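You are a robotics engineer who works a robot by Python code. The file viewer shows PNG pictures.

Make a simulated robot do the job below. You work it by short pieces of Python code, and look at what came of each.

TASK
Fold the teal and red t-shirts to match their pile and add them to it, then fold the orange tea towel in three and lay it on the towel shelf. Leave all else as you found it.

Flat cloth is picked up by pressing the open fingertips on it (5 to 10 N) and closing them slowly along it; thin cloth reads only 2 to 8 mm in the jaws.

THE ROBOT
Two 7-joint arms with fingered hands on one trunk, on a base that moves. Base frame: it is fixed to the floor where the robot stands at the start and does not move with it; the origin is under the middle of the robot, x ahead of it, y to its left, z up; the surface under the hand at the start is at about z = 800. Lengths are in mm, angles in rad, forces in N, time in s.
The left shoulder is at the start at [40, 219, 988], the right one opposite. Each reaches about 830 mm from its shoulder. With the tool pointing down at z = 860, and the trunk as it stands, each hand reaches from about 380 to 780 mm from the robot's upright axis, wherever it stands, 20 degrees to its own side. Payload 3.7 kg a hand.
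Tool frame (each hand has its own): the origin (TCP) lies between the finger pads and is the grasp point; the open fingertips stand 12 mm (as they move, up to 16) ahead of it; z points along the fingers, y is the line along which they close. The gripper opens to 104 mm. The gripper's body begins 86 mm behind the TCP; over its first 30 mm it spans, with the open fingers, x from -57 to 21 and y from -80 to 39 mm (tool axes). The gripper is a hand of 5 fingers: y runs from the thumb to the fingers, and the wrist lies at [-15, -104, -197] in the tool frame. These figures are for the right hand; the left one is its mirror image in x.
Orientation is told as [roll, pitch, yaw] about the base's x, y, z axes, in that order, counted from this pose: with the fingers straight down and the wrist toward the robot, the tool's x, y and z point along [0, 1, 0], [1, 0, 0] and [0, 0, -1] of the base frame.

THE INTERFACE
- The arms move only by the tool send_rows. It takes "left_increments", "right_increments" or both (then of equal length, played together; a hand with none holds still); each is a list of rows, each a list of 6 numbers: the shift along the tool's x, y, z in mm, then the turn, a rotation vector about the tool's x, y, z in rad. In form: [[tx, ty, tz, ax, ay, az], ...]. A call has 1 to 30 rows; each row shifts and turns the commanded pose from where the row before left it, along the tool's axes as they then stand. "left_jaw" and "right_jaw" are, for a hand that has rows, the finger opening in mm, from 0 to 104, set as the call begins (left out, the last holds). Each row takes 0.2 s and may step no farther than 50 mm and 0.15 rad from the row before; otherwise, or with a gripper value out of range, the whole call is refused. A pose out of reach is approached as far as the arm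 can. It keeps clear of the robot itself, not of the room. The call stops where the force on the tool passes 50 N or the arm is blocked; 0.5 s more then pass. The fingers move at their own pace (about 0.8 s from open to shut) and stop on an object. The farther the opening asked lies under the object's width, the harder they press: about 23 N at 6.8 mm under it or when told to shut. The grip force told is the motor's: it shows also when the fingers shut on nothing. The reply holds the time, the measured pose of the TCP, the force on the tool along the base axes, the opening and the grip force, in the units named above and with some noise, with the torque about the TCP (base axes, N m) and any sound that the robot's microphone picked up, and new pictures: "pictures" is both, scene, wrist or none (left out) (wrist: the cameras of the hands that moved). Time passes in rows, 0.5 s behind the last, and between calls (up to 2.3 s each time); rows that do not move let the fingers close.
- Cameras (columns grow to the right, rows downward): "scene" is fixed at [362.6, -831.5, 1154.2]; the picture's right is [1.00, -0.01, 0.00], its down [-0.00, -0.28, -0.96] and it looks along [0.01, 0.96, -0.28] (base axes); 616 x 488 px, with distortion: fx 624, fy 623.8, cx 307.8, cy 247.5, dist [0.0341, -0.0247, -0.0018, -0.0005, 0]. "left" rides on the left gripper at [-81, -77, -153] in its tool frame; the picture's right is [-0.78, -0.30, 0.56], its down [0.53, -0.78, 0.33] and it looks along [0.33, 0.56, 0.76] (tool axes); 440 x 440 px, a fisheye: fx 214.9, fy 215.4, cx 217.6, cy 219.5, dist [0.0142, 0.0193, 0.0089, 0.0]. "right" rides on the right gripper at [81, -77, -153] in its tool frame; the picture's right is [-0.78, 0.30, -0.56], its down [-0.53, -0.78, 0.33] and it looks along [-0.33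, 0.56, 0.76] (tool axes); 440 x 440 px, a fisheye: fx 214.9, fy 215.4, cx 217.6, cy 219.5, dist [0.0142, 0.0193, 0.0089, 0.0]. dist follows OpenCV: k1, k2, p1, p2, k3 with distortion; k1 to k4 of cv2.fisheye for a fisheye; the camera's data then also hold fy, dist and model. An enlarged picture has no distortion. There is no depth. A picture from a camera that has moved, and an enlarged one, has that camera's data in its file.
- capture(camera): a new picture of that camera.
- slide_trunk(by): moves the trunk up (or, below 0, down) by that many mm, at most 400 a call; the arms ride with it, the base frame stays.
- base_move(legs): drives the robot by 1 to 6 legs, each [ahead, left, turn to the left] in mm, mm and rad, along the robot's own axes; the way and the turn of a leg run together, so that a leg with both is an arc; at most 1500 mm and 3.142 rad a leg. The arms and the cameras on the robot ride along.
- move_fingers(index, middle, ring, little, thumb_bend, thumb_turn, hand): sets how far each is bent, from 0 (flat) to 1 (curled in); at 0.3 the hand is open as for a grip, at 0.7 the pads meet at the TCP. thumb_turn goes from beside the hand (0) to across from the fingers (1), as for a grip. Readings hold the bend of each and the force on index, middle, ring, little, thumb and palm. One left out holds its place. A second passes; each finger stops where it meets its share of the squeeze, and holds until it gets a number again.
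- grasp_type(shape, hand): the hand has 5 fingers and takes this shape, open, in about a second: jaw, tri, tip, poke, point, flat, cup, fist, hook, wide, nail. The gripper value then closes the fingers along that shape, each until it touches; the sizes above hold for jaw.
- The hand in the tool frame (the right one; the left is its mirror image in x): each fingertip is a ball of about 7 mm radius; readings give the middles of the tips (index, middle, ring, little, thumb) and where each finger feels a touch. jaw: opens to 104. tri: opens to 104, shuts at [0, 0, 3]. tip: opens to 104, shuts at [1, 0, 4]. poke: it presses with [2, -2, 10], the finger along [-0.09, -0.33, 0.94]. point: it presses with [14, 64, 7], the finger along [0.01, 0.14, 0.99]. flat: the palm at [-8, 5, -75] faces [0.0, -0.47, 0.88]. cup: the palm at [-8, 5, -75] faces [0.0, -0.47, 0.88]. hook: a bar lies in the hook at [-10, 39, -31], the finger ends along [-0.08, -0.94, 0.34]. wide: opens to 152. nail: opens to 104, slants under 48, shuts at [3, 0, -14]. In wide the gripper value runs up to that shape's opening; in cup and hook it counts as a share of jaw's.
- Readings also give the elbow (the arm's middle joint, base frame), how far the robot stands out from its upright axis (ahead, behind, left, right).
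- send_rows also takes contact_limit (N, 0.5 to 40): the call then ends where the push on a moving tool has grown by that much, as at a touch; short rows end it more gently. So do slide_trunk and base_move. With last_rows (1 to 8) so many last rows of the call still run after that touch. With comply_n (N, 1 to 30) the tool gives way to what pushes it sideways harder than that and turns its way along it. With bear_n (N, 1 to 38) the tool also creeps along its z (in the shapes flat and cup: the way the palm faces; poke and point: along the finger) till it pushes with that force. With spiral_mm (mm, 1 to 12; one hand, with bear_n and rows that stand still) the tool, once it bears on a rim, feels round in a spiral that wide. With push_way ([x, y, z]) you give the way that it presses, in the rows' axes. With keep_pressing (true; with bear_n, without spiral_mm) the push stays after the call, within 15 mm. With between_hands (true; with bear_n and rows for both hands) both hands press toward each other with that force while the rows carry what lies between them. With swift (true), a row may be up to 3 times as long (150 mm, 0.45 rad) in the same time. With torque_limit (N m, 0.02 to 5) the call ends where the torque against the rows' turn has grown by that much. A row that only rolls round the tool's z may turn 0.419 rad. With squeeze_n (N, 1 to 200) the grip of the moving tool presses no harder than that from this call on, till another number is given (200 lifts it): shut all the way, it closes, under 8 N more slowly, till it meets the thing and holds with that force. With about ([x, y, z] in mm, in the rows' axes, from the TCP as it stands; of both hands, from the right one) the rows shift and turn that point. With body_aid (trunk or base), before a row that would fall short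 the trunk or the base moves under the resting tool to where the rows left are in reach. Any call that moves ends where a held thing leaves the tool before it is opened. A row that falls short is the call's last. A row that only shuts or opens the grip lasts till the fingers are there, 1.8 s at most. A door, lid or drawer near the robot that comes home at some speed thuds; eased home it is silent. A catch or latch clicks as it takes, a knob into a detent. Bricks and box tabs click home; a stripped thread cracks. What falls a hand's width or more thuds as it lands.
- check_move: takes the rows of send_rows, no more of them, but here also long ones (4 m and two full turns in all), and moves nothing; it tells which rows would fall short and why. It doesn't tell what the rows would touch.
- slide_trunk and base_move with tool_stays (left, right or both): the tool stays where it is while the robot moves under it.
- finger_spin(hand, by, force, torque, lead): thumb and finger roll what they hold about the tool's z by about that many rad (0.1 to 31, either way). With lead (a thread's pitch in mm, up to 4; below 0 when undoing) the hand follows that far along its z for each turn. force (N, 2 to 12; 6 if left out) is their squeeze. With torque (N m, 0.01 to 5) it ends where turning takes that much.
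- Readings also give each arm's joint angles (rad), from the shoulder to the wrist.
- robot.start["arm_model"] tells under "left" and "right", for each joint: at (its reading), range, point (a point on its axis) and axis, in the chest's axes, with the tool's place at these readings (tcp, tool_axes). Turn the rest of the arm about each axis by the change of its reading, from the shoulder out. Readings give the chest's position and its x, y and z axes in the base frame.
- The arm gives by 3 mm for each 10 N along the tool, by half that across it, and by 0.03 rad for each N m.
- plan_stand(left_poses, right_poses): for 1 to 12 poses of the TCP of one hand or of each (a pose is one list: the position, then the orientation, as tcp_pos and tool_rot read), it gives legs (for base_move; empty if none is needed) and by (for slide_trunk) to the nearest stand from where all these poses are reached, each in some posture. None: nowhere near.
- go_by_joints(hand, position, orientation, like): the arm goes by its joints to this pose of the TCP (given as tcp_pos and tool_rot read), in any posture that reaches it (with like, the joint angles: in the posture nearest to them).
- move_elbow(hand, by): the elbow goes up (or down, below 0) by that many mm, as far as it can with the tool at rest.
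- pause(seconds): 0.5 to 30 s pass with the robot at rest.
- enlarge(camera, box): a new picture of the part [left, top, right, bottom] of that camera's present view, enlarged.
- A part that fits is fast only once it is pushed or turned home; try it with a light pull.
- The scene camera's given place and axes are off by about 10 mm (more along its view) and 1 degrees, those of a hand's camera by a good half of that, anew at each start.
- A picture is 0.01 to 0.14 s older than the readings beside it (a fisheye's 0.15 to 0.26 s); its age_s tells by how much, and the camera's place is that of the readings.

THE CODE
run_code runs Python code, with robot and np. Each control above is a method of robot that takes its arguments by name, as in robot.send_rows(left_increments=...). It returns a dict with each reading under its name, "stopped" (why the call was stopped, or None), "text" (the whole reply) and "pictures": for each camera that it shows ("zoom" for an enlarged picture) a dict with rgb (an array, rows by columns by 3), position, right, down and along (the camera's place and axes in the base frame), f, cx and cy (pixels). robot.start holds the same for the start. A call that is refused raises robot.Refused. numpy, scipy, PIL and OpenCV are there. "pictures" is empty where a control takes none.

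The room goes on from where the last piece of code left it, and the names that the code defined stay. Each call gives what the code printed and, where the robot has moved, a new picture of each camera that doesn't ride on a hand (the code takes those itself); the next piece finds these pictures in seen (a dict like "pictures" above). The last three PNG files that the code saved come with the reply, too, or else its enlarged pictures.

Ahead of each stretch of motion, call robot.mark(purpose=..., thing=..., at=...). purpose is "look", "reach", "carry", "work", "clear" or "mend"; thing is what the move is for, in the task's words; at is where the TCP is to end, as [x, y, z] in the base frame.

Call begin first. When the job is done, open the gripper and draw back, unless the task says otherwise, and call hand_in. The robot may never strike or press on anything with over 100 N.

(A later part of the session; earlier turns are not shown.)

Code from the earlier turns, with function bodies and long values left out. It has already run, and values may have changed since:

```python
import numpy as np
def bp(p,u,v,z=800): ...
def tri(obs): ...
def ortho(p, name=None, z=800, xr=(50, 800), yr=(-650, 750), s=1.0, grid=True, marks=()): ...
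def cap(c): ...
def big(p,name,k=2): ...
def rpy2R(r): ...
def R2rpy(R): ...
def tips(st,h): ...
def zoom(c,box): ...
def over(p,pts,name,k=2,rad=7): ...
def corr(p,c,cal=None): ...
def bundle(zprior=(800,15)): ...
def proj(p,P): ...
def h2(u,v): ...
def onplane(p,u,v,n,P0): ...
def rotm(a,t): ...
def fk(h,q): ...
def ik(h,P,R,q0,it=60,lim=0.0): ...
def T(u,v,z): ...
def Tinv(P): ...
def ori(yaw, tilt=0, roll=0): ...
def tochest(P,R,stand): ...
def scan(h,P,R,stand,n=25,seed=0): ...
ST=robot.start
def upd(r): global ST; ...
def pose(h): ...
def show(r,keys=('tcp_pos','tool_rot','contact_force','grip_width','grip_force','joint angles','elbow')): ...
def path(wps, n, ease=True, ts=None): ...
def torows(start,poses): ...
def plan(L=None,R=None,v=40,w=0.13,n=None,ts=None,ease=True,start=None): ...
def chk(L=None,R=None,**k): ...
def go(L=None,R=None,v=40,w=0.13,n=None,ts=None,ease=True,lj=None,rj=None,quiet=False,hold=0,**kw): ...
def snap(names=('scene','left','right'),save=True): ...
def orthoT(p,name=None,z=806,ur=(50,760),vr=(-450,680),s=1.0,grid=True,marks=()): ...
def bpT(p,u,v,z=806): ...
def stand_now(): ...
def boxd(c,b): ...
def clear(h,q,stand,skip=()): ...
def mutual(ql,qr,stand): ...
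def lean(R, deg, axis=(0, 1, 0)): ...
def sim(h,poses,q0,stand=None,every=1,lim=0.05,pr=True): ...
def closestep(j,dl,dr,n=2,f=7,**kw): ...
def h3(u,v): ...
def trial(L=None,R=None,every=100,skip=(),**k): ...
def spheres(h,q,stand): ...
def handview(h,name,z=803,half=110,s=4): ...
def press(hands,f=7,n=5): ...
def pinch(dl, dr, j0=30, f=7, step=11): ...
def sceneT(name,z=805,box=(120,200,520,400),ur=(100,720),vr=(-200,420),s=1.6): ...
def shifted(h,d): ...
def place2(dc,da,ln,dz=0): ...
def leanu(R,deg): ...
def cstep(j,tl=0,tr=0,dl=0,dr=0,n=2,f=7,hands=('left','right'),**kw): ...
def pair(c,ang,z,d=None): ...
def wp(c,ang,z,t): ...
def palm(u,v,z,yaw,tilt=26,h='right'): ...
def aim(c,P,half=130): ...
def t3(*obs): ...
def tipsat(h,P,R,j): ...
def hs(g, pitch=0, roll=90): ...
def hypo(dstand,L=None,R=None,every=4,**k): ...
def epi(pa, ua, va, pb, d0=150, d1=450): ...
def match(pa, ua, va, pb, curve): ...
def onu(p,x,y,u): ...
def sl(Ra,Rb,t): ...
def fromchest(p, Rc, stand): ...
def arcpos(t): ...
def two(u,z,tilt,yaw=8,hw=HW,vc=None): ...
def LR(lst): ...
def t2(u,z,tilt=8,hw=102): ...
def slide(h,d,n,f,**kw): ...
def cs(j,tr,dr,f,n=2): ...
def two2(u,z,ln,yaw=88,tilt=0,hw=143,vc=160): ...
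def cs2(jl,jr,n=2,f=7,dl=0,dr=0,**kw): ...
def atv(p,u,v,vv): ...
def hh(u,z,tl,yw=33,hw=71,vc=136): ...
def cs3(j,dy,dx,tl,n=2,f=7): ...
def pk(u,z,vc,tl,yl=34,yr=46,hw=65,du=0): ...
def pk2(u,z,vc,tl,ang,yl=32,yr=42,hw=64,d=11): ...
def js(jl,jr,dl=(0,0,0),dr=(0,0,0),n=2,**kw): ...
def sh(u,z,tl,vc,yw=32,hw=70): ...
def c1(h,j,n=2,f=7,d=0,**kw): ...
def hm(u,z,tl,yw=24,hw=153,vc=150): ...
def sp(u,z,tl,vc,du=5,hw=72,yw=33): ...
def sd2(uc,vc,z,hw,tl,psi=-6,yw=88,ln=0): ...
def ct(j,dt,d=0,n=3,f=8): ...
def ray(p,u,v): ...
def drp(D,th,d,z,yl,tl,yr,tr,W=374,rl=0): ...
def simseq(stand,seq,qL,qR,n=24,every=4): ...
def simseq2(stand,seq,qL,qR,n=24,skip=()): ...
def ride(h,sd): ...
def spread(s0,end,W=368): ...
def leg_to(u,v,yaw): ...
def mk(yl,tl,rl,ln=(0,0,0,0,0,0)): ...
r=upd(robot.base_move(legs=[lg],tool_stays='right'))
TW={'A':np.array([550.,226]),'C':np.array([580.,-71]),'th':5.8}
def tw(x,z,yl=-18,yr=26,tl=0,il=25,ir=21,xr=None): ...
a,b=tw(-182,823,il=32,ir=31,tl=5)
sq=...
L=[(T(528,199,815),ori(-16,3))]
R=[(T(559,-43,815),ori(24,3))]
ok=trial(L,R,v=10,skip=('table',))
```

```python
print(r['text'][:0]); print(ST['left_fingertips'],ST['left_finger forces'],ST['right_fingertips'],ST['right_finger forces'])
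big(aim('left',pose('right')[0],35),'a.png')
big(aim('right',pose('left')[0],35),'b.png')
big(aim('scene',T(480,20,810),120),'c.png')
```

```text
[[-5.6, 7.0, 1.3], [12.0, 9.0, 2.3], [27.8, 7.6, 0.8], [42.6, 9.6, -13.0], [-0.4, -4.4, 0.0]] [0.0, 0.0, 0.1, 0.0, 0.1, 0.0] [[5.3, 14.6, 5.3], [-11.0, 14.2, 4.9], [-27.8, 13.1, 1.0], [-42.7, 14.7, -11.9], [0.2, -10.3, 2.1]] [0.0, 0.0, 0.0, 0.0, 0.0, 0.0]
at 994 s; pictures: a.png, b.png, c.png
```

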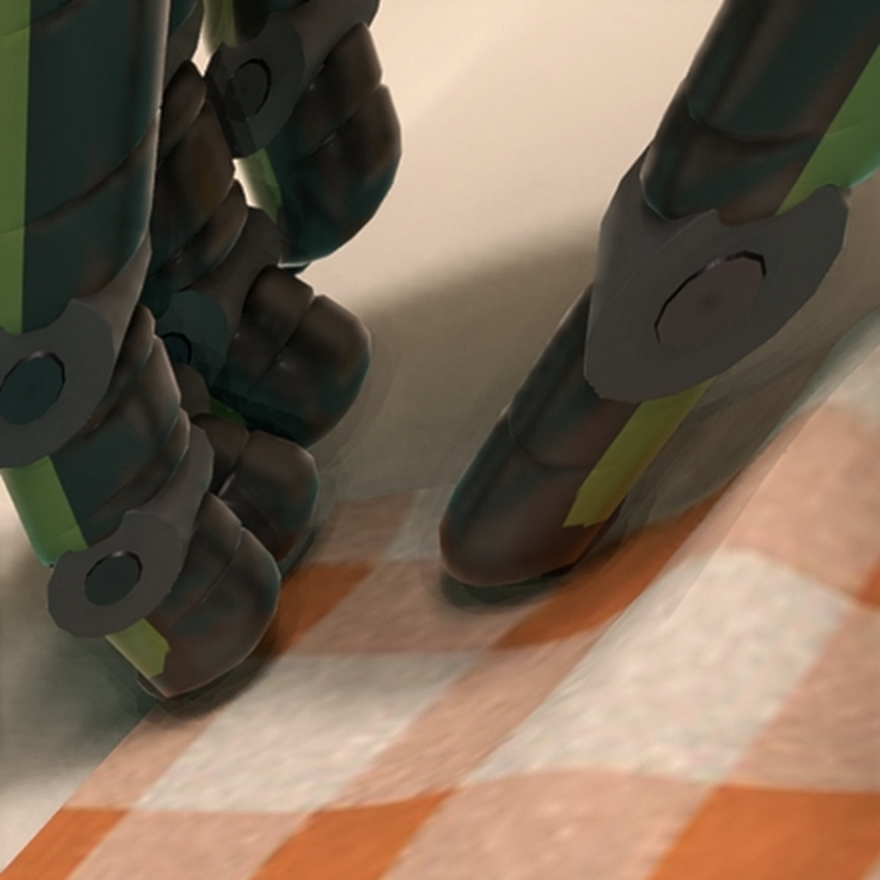

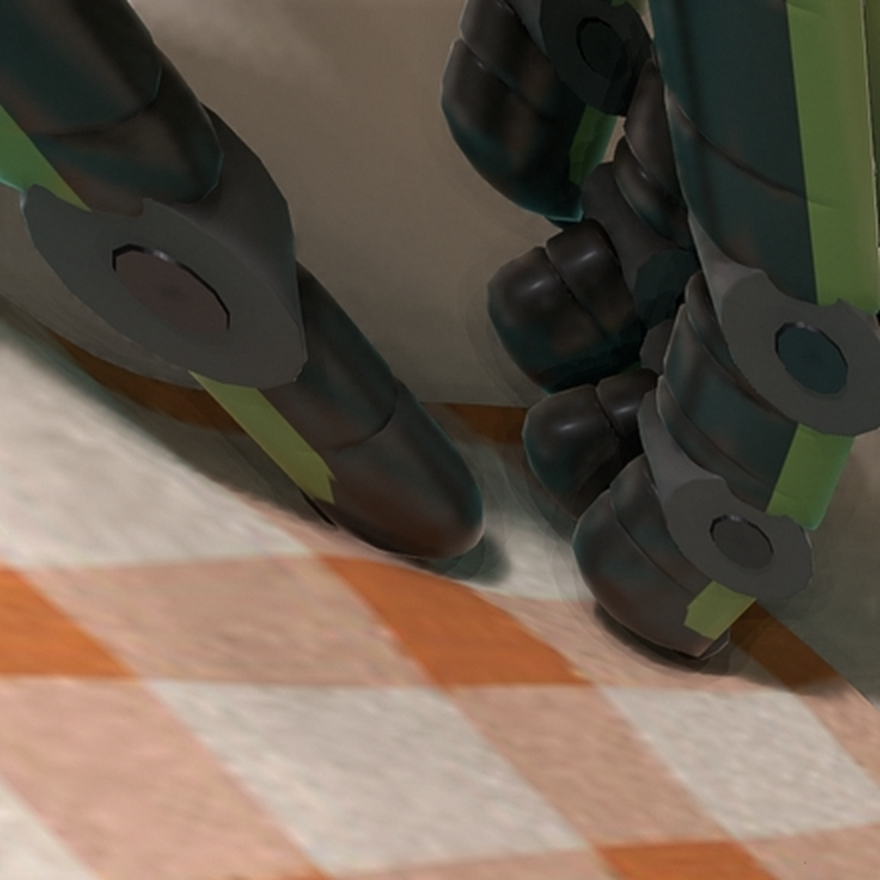

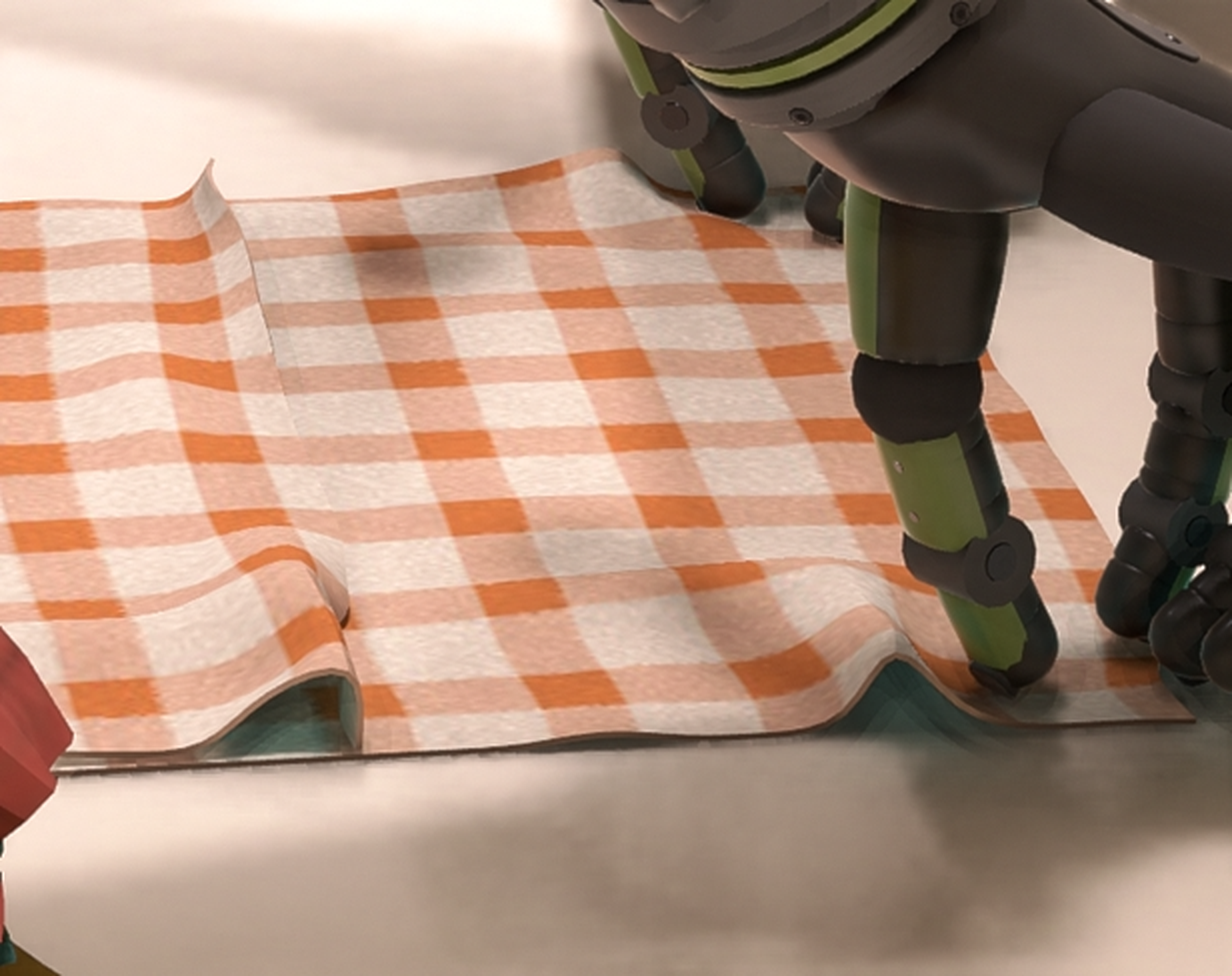

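```python
robot.mark(purpose='mend',thing='orange tea towel',at=[float(x) for x in T(533,199,812)])
L=[(T(537,199,820),ori(-14,0)),(T(534,199,816),ori(-13,-0.5))];R=[(T(567,-42,820),ori(22,0)),(T(565,-42,816),ori(21,-0.5))]
ok=trial(L,R,n=5,skip=('table',))
if ok[0] and ok[1]>15 and ok[2]>12:
    go(L,R,n=5,lj=32,rj=32,quiet=True)
    cs2(32,32,n=3,f=8)
    handview('left','a.png',z=803,half=55,s=7)
    handview('right','b.png',z=803,half=55,s=7)
```

```text
clear {'left': ((62, 'wrist', 'shelf'), 2), 'right': ((68, 'fore', 'pile'), 0)} mutual ((83, 'cam', 'cam'), 4) end q {'left': [1.52, 0.23, -1.96, 0.71, 1.67, -0.66, 0.3], 'right': [1.38, -0.04, -1.21, 0.13, 1.33, -0.8, -0.24]}
5 rows; every row is in reach
left fingertips at the last pose, as now bent (base frame): [[560.0, 148.0, 811.0], [563.0, 165.0, 812.0], [569.0, 181.0, 816.0], [575.0, 194.0, 828.0], [537.0, 161.0, 814.0]]
right fingertips at the last pose, as now bent (base frame): [[570.0, -74.0, 809.0], [576.0, -90.0, 809.0], [580.0, -106.0, 813.0], [586.0, -120.0, 825.0], [544.0, -88.0, 811.0]]
32 32 [('l', 9.5, 33.1, 0.0, [800.0, 801.4, 801.7]), ('r', 6.9, 32.2, 0.0, [800.6, 799.9, 801.5])] None
at 996 s; pictures: scene, a.png, b.png
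```

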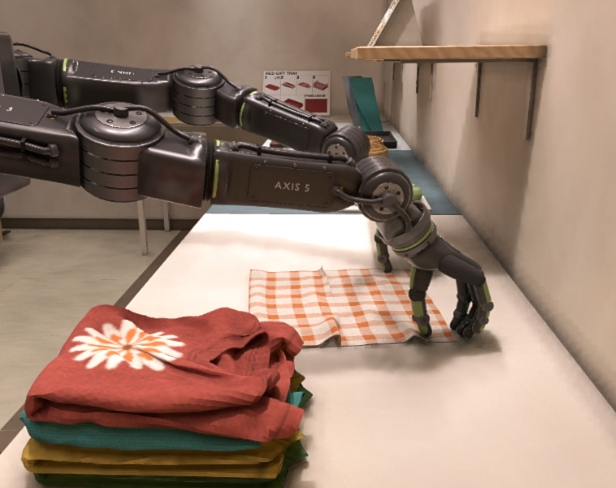

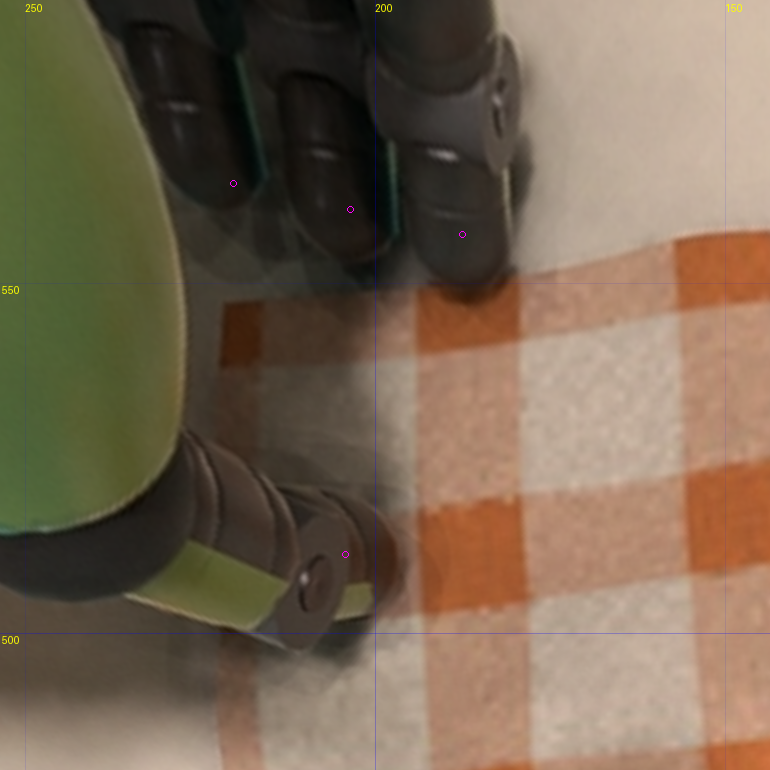

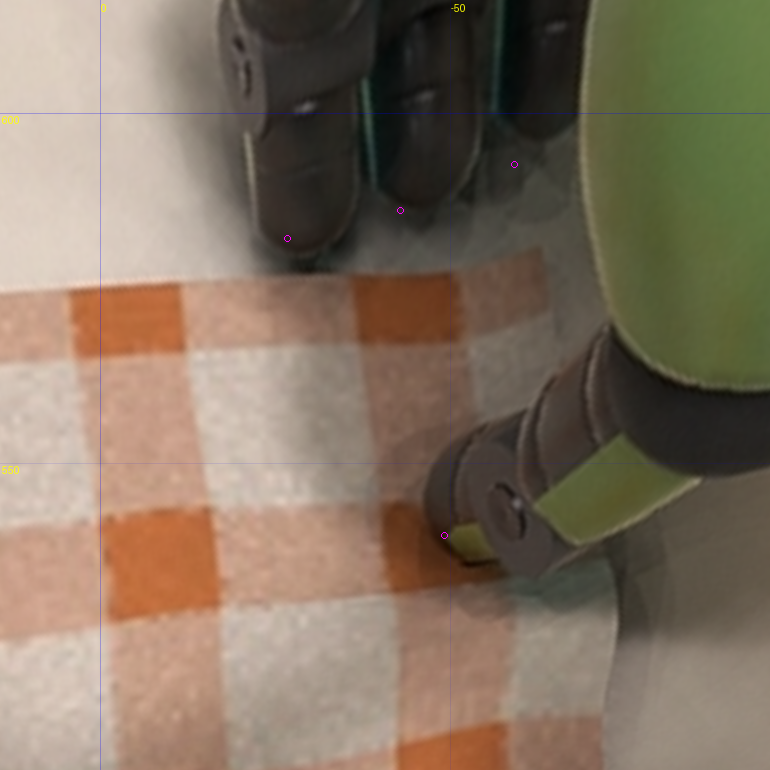

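```python
cs2(24,24,f=8); cs2(16,16,f=8)
big(aim('left',pose('right')[0],35),'a.png')
big(aim('right',pose('left')[0],35),'b.png')
```

```text
24 24 [('l', 6.3, 18.4, 2.6, [801.2, 801.3, 804.1]), ('r', 7.9, 17.4, 2.5, [801.0, 800.3, 803.1])] None
16 16 [('l', 8.5, 11.7, 0.9, [800.5, 801.1, 801.6]), ('r', 8.8, 14.2, 1.1, [800.2, 800.7, 802.5])] None
at 999 s; pictures: scene, a.png, b.png
```

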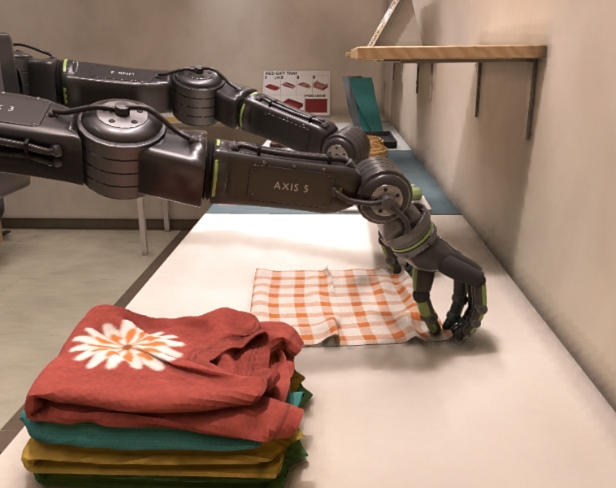

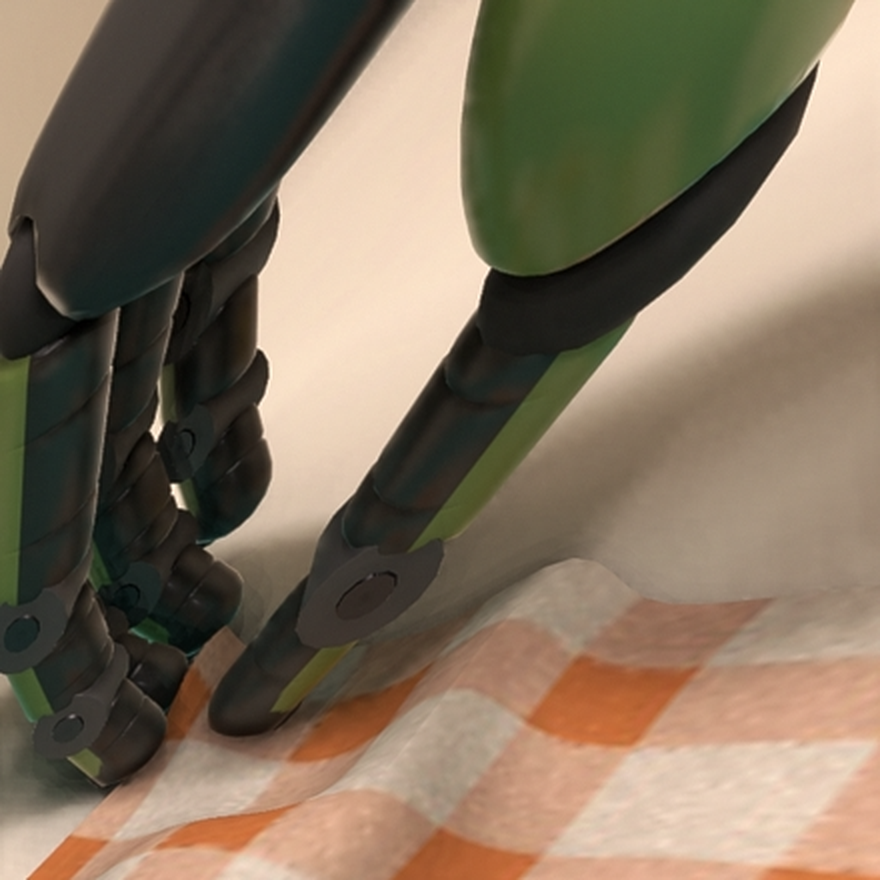

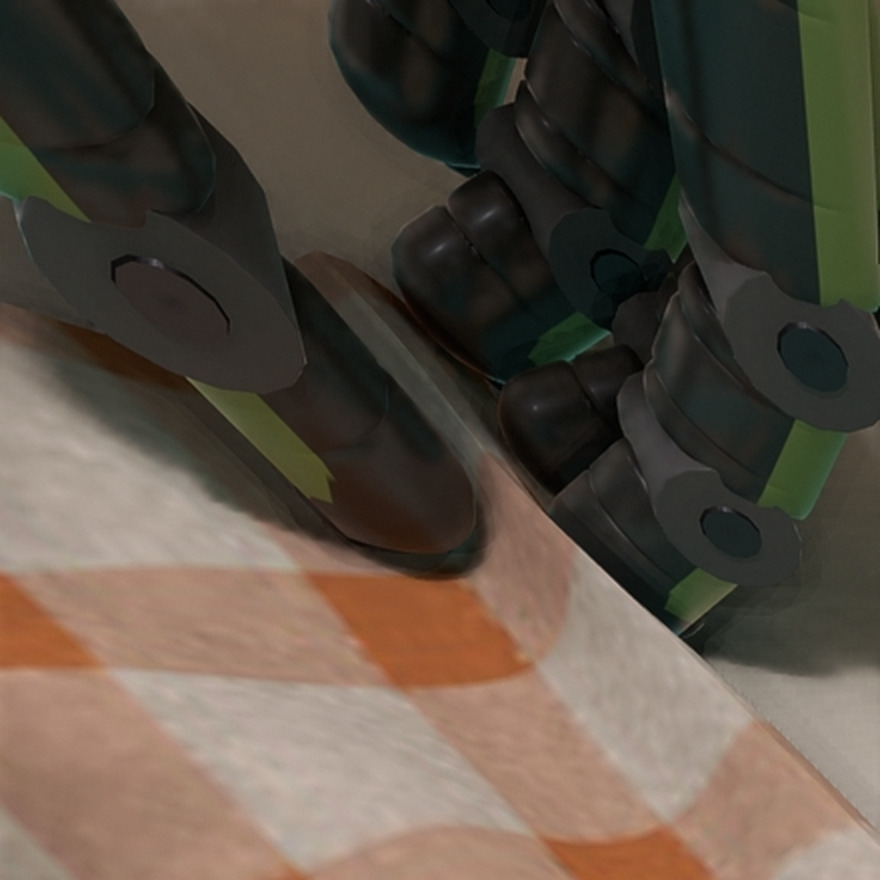

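```python
r=upd(robot.send_rows(left_increments=[[0]*6]*2,right_increments=[[0,0,0,-np.radians(3),0,0]]*2,left_jaw=8,right_jaw=8,bear_n=8))
print([(h,r[h+'_grip_width'],np.round(tips(ST,h)[[0,1,4],2]-7,1).tolist()) for h in('left','right')],r['stopped'])
cs2(0,0,n=3,f=7)
big(aim('left',pose('right')[0],25),'a.png')
big(aim('right',pose('left')[0],35),'b.png')
```

```text
[('left', 8.2, [801.5, 801.6, 802.3]), ('right', 9.2, [800.0, 800.4, 803.0])] None
0 0 [('l', 7.1, 4.7, 15.9, [801.9, 803.0, 803.2]), ('r', 7.1, 5.2, 15.6, [801.7, 800.1, 803.7])] None
at 1001 s; pictures: scene, a.png, b.png
```

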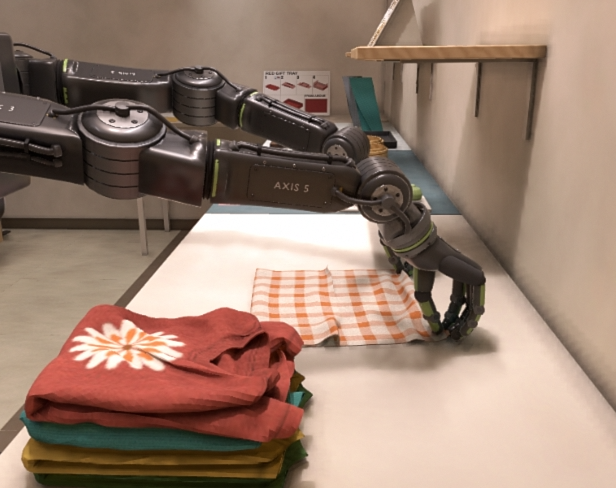

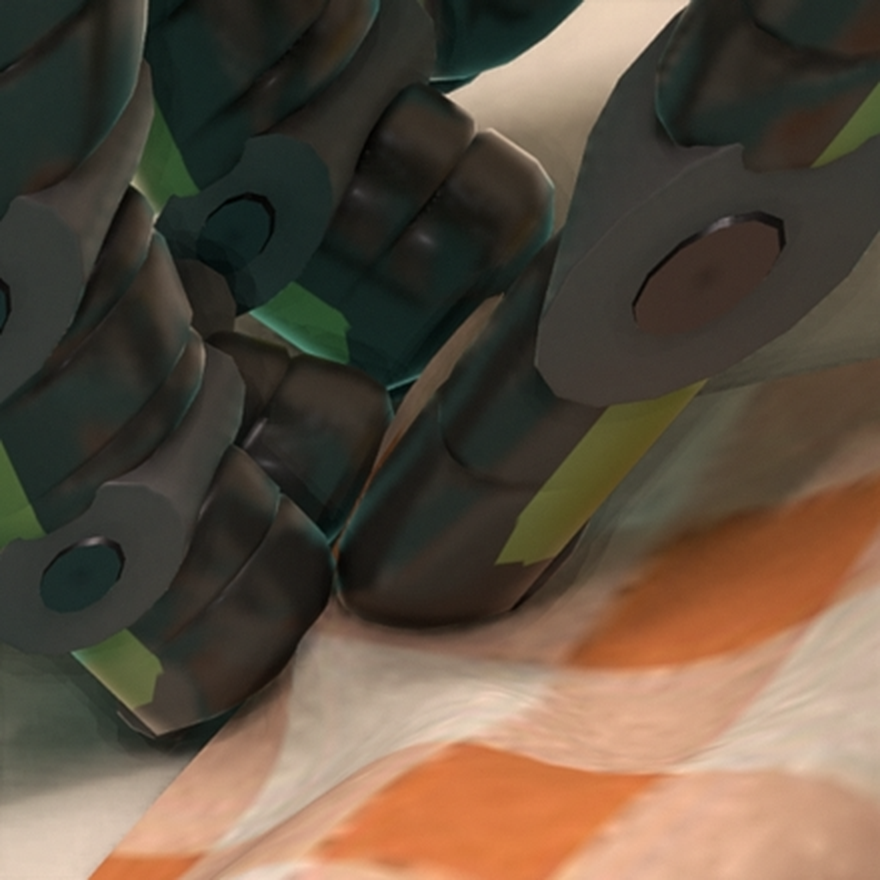

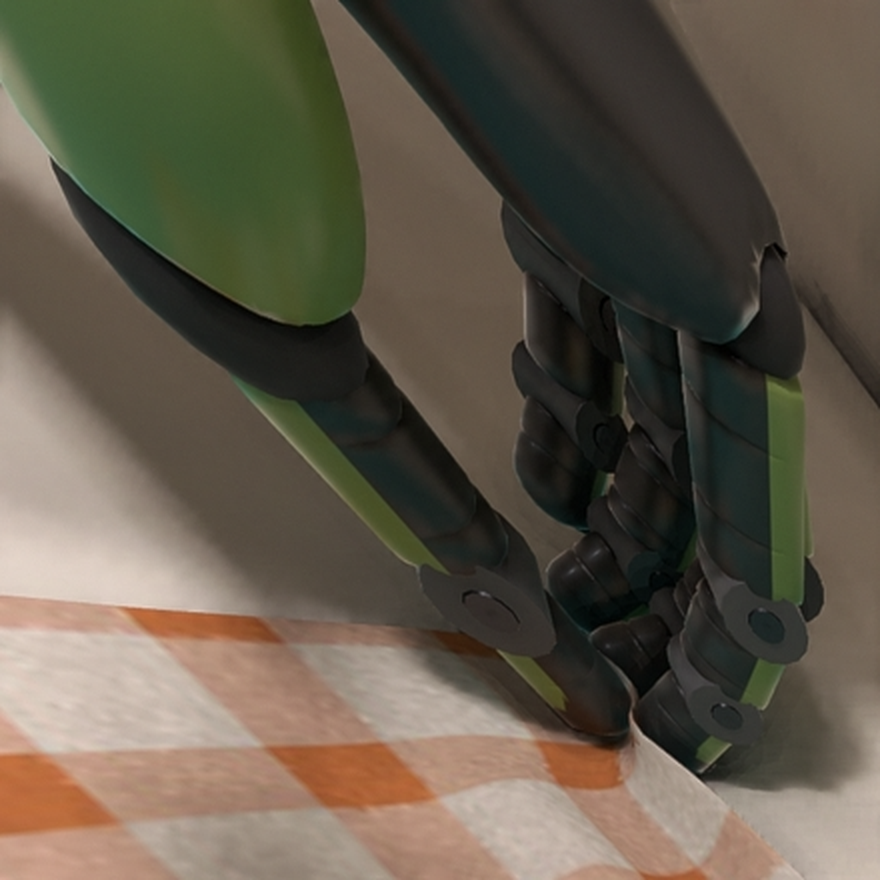

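```python
pL=Tinv(pose('left')[0]);pR=Tinv(pose('right')[0]);print(pL,pR)
robot.mark(purpose='work',thing='orange tea towel',at=[float(x) for x in T(295,172,835)])
L=[(T(pL[0]-12,pL[1]-3,850),ori(-14,3))];R=[(T(pR[0]-12,pR[1]+1,850),ori(21,6))]
ok=trial(L,R,v=14,skip=('table',))
if ok[0] and ok[1]>15 and ok[2]>12:
    go(L,R,v=14)
    sceneT('a.png',z=805,box=(150,200,560,400),ur=(200,640),vr=(-160,300),s=2)
    big(aim('scene',T(440,50,820),170),'b.png')
```

```text
[535.33107704 196.2121249  811.6       ] [562.10654516 -39.95299595 811.4       ]
clear {'left': ((42, 'wrist', 'shelf'), 4), 'right': ((79, 'fingers', 'wall'), 4)} mutual ((80, 'cam', 'cam'), 0) end q {'left': [1.62, 0.33, -2.01, 0.95, 1.54, -0.61, 0.5], 'right': [1.43, -0.07, -1.11, 0.05, 1.32, -0.83, -0.33]}
5 rows; every row is in reach
left fingertips at the last pose, as now bent (base frame): [[541.0, 147.0, 841.0], [545.0, 164.0, 842.0], [548.0, 181.0, 843.0], [554.0, 195.0, 856.0], [531.0, 156.0, 843.0]]
right fingertips at the last pose, as now bent (base frame): [[552.0, -74.0, 843.0], [558.0, -89.0, 842.0], [558.0, -106.0, 846.0], [563.0, -120.0, 858.0], [540.0, -82.0, 843.0]]
t 1002.1 stopped: None base [-169.6, 56.1, -0.041] chest [-165.5, 56.6, 1117.5]
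  left T [524.0, 194.0, 845.0] tcp_pos=[536.6, 154.9, 844.6] tool_rot=[0.001, -0.033, -0.317] contact_force=[-0.5, -0.7, 0.2] grip_width=3.1 grip_force=16.3 joint angles=[1.611, 0.335, -1.99, 0.948, 1.534, -0.63, 0.48] elbow=[189.3, 347.3, 1123.1]
  right T [550.0, -41.0, 844.0] tcp_pos=[545.3, -81.9, 844.0] tool_rot=[-0.004, -0.103, 0.288] contact_force=[0.3, 0.2, -0.4] grip_width=3.7 grip_force=16.0 joint angles=[1.295, 0.286, -1.25, 0.845, 1.04, -0.834, 0.251] elbow=[157.5, -245.4, 1038.3]
   left joints allow a turn about the tool's z of: [0.698, -1.222] | right joints allow a turn about the tool's z of: [1.047, -0.349] | stops so far: 1, the hardest at 65 N
at 1003 s; pictures: scene, a.png, b.png
```

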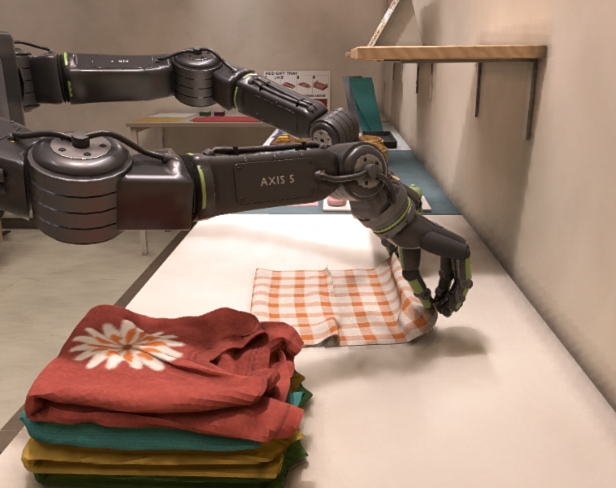

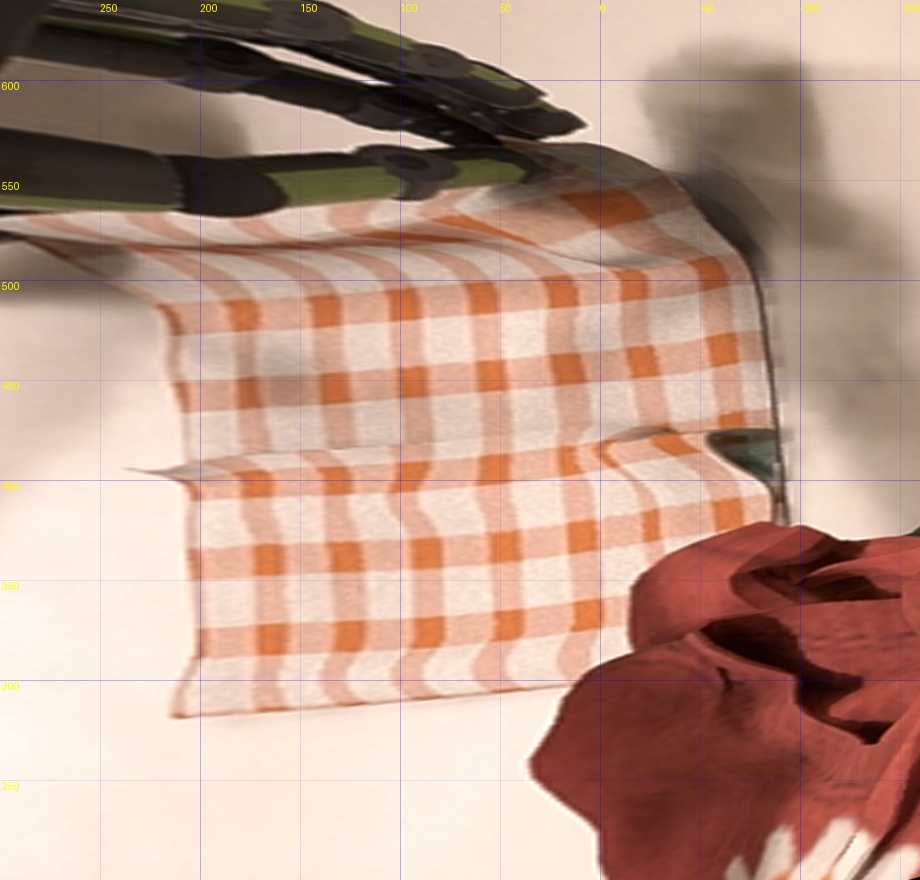

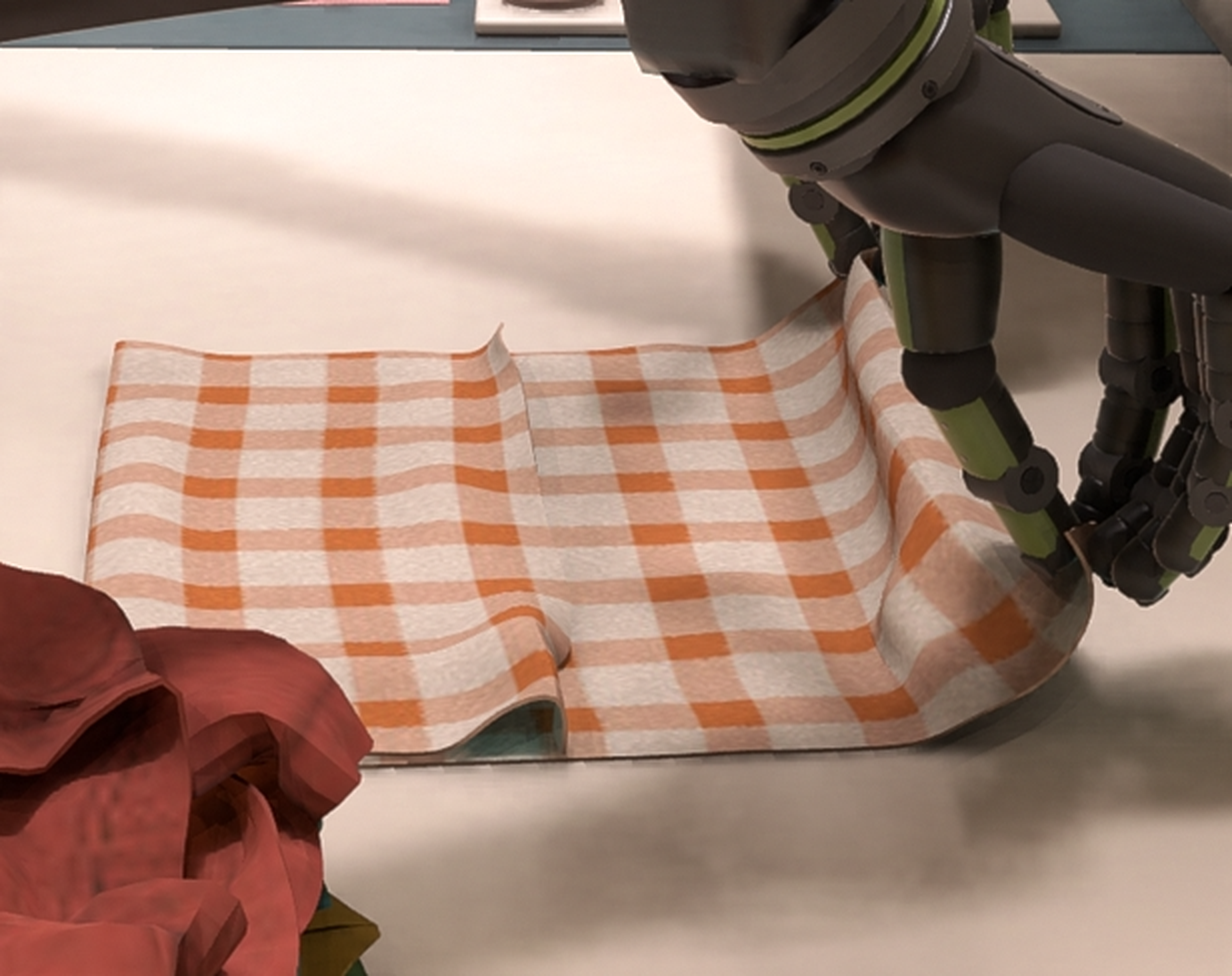

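```python
TW['A']=np.array([281.,199]);TW['C']=np.array([303.5,-97]);TW['th']=4.3
sq=[tw(x,z,il=25,ir=ir,tl=tl,xr=xr,yl=-16,yr=23) for x,xr,z,tl,ir in ((205,210,892,10,30),(142,140,914,10,27),(88,80,896,6,27),(58,47,858,2,27))]
L=[a for a,b in sq];R=[b for a,b in sq]
ok=trial(L,R,v=22,skip=('table',))
if ok[0] and ok[1]>15 and ok[2]>12:
    go(L,R,v=22)
    pl=cap('left'); orthoT(pl,'a.png',z=808,ur=(230,500),vr=(-160,280),s=2.4)
    pr=cap('right'); orthoT(pr,'b.png',z=808,ur=(230,500),vr=(-160,280),s=2.4)
    big(aim('scene',T(380,50,830),150),'c.png')
```

```text
clear {'left': ((39, 'wrist', 'shelf'), 1), 'right': ((59, 'knuckle', 'pile'), 14)} mutual ((85, 'cam', 'cam'), 0) end q {'left': [1.81, 0.68, -2.11, 1.92, 0.9, -0.81, 1.28], 'right': [1.17, 0.79, -1.28, 1.91, 0.84, -1.15, 0.79]}
15 rows; every row is in reach
left fingertips at the last pose, as now bent (base frame): [[356.0, 146.0, 852.0], [360.0, 161.0, 853.0], [363.0, 179.0, 855.0], [370.0, 193.0, 868.0], [346.0, 155.0, 855.0]]
right fingertips at the last pose, as now bent (base frame): [[349.0, -83.0, 856.0], [352.0, -100.0, 857.0], [354.0, -117.0, 859.0], [362.0, -130.0, 871.0], [339.0, -92.0, 858.0]]
t 1008.7 stopped: None base [-169.5, 56.1, -0.041] chest [-167.1, 57.6, 1116.5]
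  left T [339.0, 178.0, 858.0] tcp_pos=[351.0, 152.5, 857.5] tool_rot=[0.004, -0.045, -0.352] contact_force=[0.3, -2.1, -0.4] grip_width=2.9 grip_force=15.8 joint angles=[1.803, 0.688, -2.098, 1.932, 0.871, -0.824, 1.306] elbow=[140.6, 451.3, 1165.1]
  right T [347.0, -65.0, 860.0] tcp_pos=[341.4, -90.6, 860.5] tool_rot=[0.003, -0.033, 0.325] contact_force=[0.0, 2.8, -0.3] grip_width=3.5 grip_force=16.3 joint angles=[1.189, 0.787, -1.297, 1.92, 0.848, -1.15, 0.798] elbow=[73.8, -381.9, 1033.7]
   left joints allow a turn about the tool's z of: [0.349, -2.269] | right joints allow a turn about the tool's z of: [2.443, -3.316] | stops so far: 1, the hardest at 65 N
at 1010 s; pictures: scene, a.png, b.png, c.png
```

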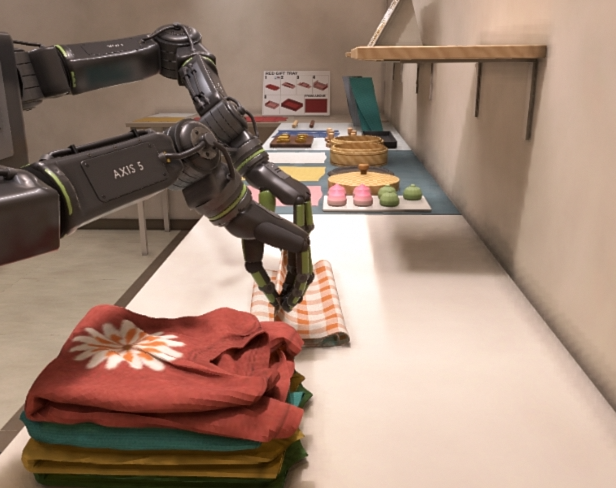

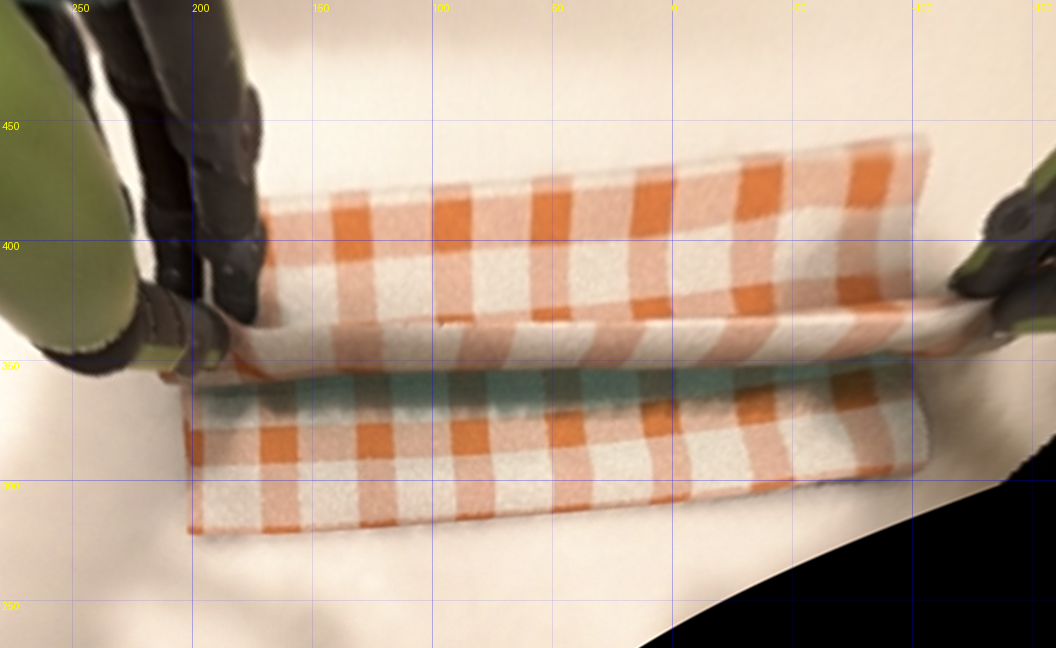

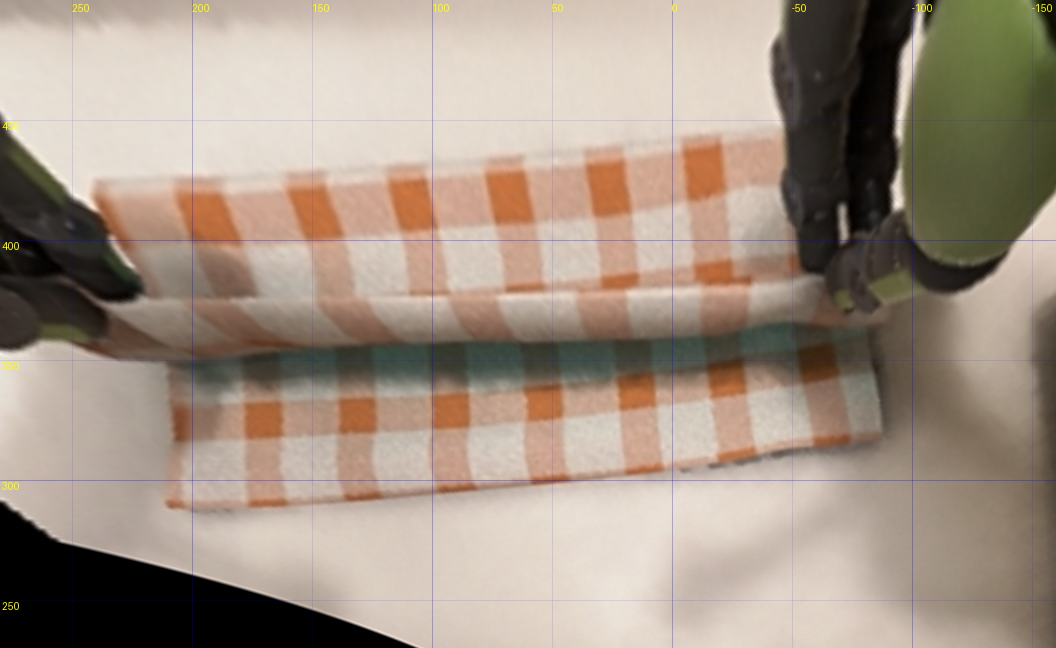

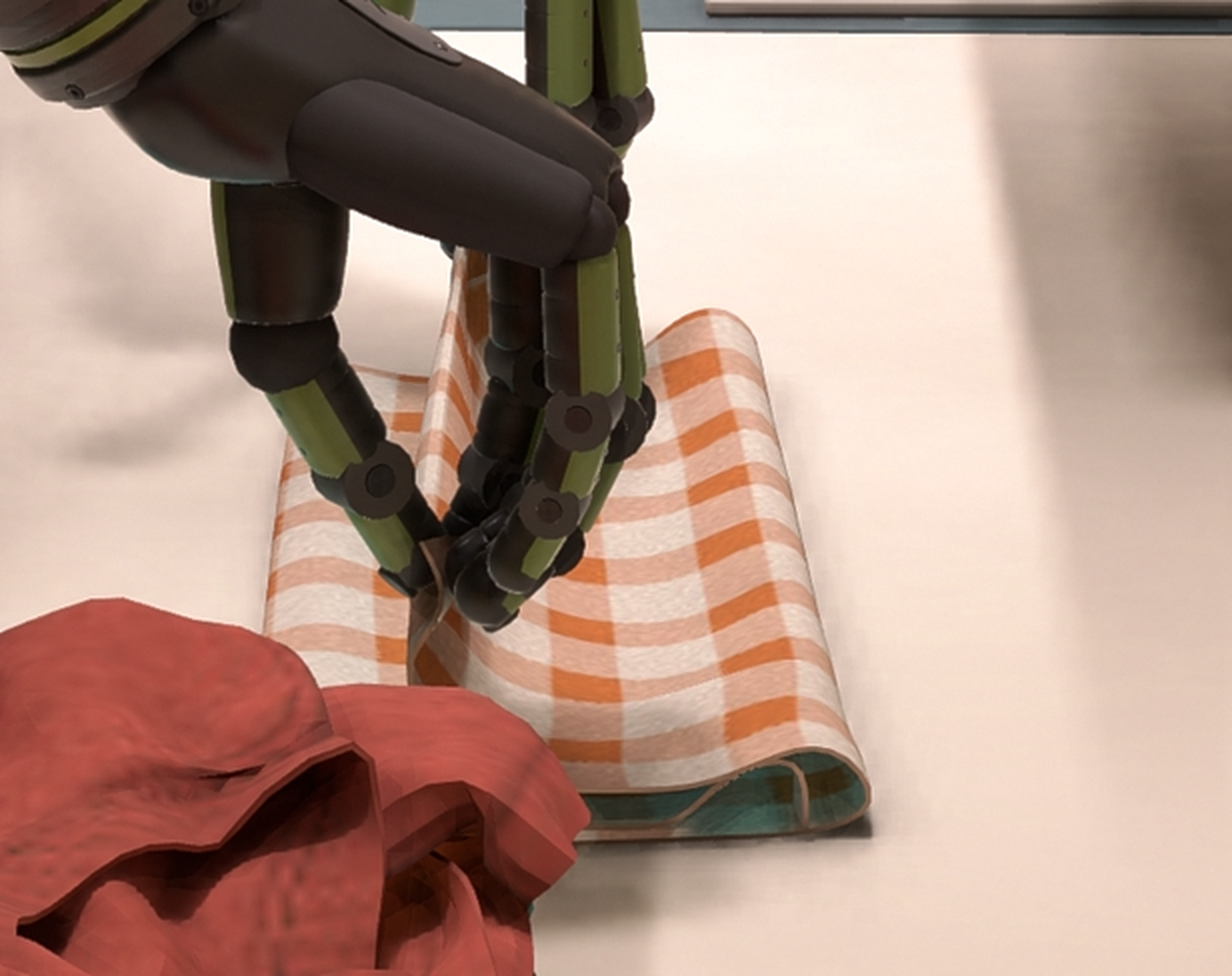

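```python
a,b=tw(36,829,il=26,ir=27,tl=0,xr=24,yl=-16,yr=23)
print(np.round(Tinv(a[0])),np.round(Tinv(b[0])))
ok=trial([a],[b],v=10,skip=('table',))
if ok[0] and ok[1]>15 and ok[2]>12:
    go([a],[b],v=10,quiet=True)
    js(26,26,dl=(0,-11,0),dr=(0,-11,0),n=2)
    sq=[tw(-2,829,il=27,ir=27,tl=-2,xr=-10,yl=-16,yr=22),tw(-18,838,il=28,ir=28,tl=-2,xr=-22,yl=-15,yr=21),tw(8,852,il=28,ir=28,tl=0,xr=6,yl=-14,yr=20)]
    L=[a for a,b in sq];R=[b for a,b in sq]
    ok=trial(L,R,v=12,skip=('table',))
    if ok[0] and ok[1]>15 and ok[2]>12:
        go(L,R,v=12)
        pl=cap('left'); orthoT(pl,'a.png',z=812,ur=(230,500),vr=(-160,280),s=2.4)
        pr=cap('right'); orthoT(pr,'b.png',z=812,ur=(230,500),vr=(-160,280),s=2.4)
        big(aim('scene',T(360,50,830),150),'c.png')
```

```text
[319. 176. 829.] [325. -68. 829.]
clear {'left': ((172, 'wrist', 'shelf'), 0), 'right': ((42, 'palm', 'pile'), 5)} mutual ((93, 'cam', 'cam'), 4) end q {'left': [1.75, 0.67, -2.11, 1.95, 0.84, -0.83, 1.34], 'right': [1.13, 0.81, -1.33, 1.95, 0.8, -1.14, 0.83]}
6 rows; every row is in reach
left fingertips at the last pose, as now bent (base frame): [[337.0, 145.0, 824.0], [340.0, 161.0, 825.0], [343.0, 179.0, 828.0], [350.0, 192.0, 840.0], [327.0, 154.0, 827.0]]
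right fingertips at the last pose, as now bent (base frame): [[327.0, -84.0, 824.0], [330.0, -101.0, 826.0], [332.0, -118.0, 828.0], [339.0, -132.0, 840.0], [317.0, -93.0, 827.0]]
[('l', [309.0, 181.0, 829.0], [0.8, 0.0, 0.5], 27.9, 0.1), ('r', [316.0, -73.0, 828.0], [0.9, -0.1, 0.3], 26.4, 0.1)] None
clear {'left': ((200, 'wrist', 'shelf'), 0), 'right': ((38, 'palm', 'pile'), 0)} mutual ((81, 'cam', 'cam'), 5) end q {'left': [1.8, 0.7, -2.1, 2.08, 0.84, -0.94, 1.42], 'right': [1.15, 0.82, -1.3, 2.05, 0.8, -1.24, 0.92]}
10 rows; every row is in reach
left fingertips at the last pose, as now bent (base frame): [[320.0, 136.0, 847.0], [325.0, 152.0, 847.0], [330.0, 169.0, 851.0], [337.0, 182.0, 864.0], [283.0, 155.0, 848.0]]
right fingertips at the last pose, as now bent (base frame): [[319.0, -80.0, 848.0], [324.0, -96.0, 848.0], [328.0, -113.0, 852.0], [334.0, -126.0, 865.0], [281.0, -97.0, 848.0]]
t 1018.8 stopped: None base [-169.6, 56.1, -0.041] chest [-167.7, 58.0, 1117.1]
  left T [291.0, 170.0, 850.0] tcp_pos=[302.7, 148.2, 849.5] tool_rot=[0.0, 0.003, -0.317] contact_force=[-0.2, -0.3, -1.2] grip_width=27.9 grip_force=0.2 joint angles=[1.806, 0.698, -2.096, 2.08, 0.845, -0.946, 1.431] elbow=[136.8, 451.6, 1166.8]
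  right T [306.0, -68.0, 852.0] tcp_pos=[300.5, -90.2, 852.0] tool_rot=[-0.003, 0.0, 0.274] contact_force=[-0.4, -0.3, -0.2] grip_width=26.4 grip_force=0.1 joint angles=[1.164, 0.82, -1.314, 2.058, 0.792, -1.25, 0.935] elbow=[63.7, -389.7, 1033.1]
   left joints allow a turn about the tool's z of: [0.524, -2.094] | right joints allow a turn about the tool's z of: [2.094, -3.665] | stops so far: 1, the hardest at 65 N
at 1019 s; pictures: scene, a.png, b.png, c.png
```

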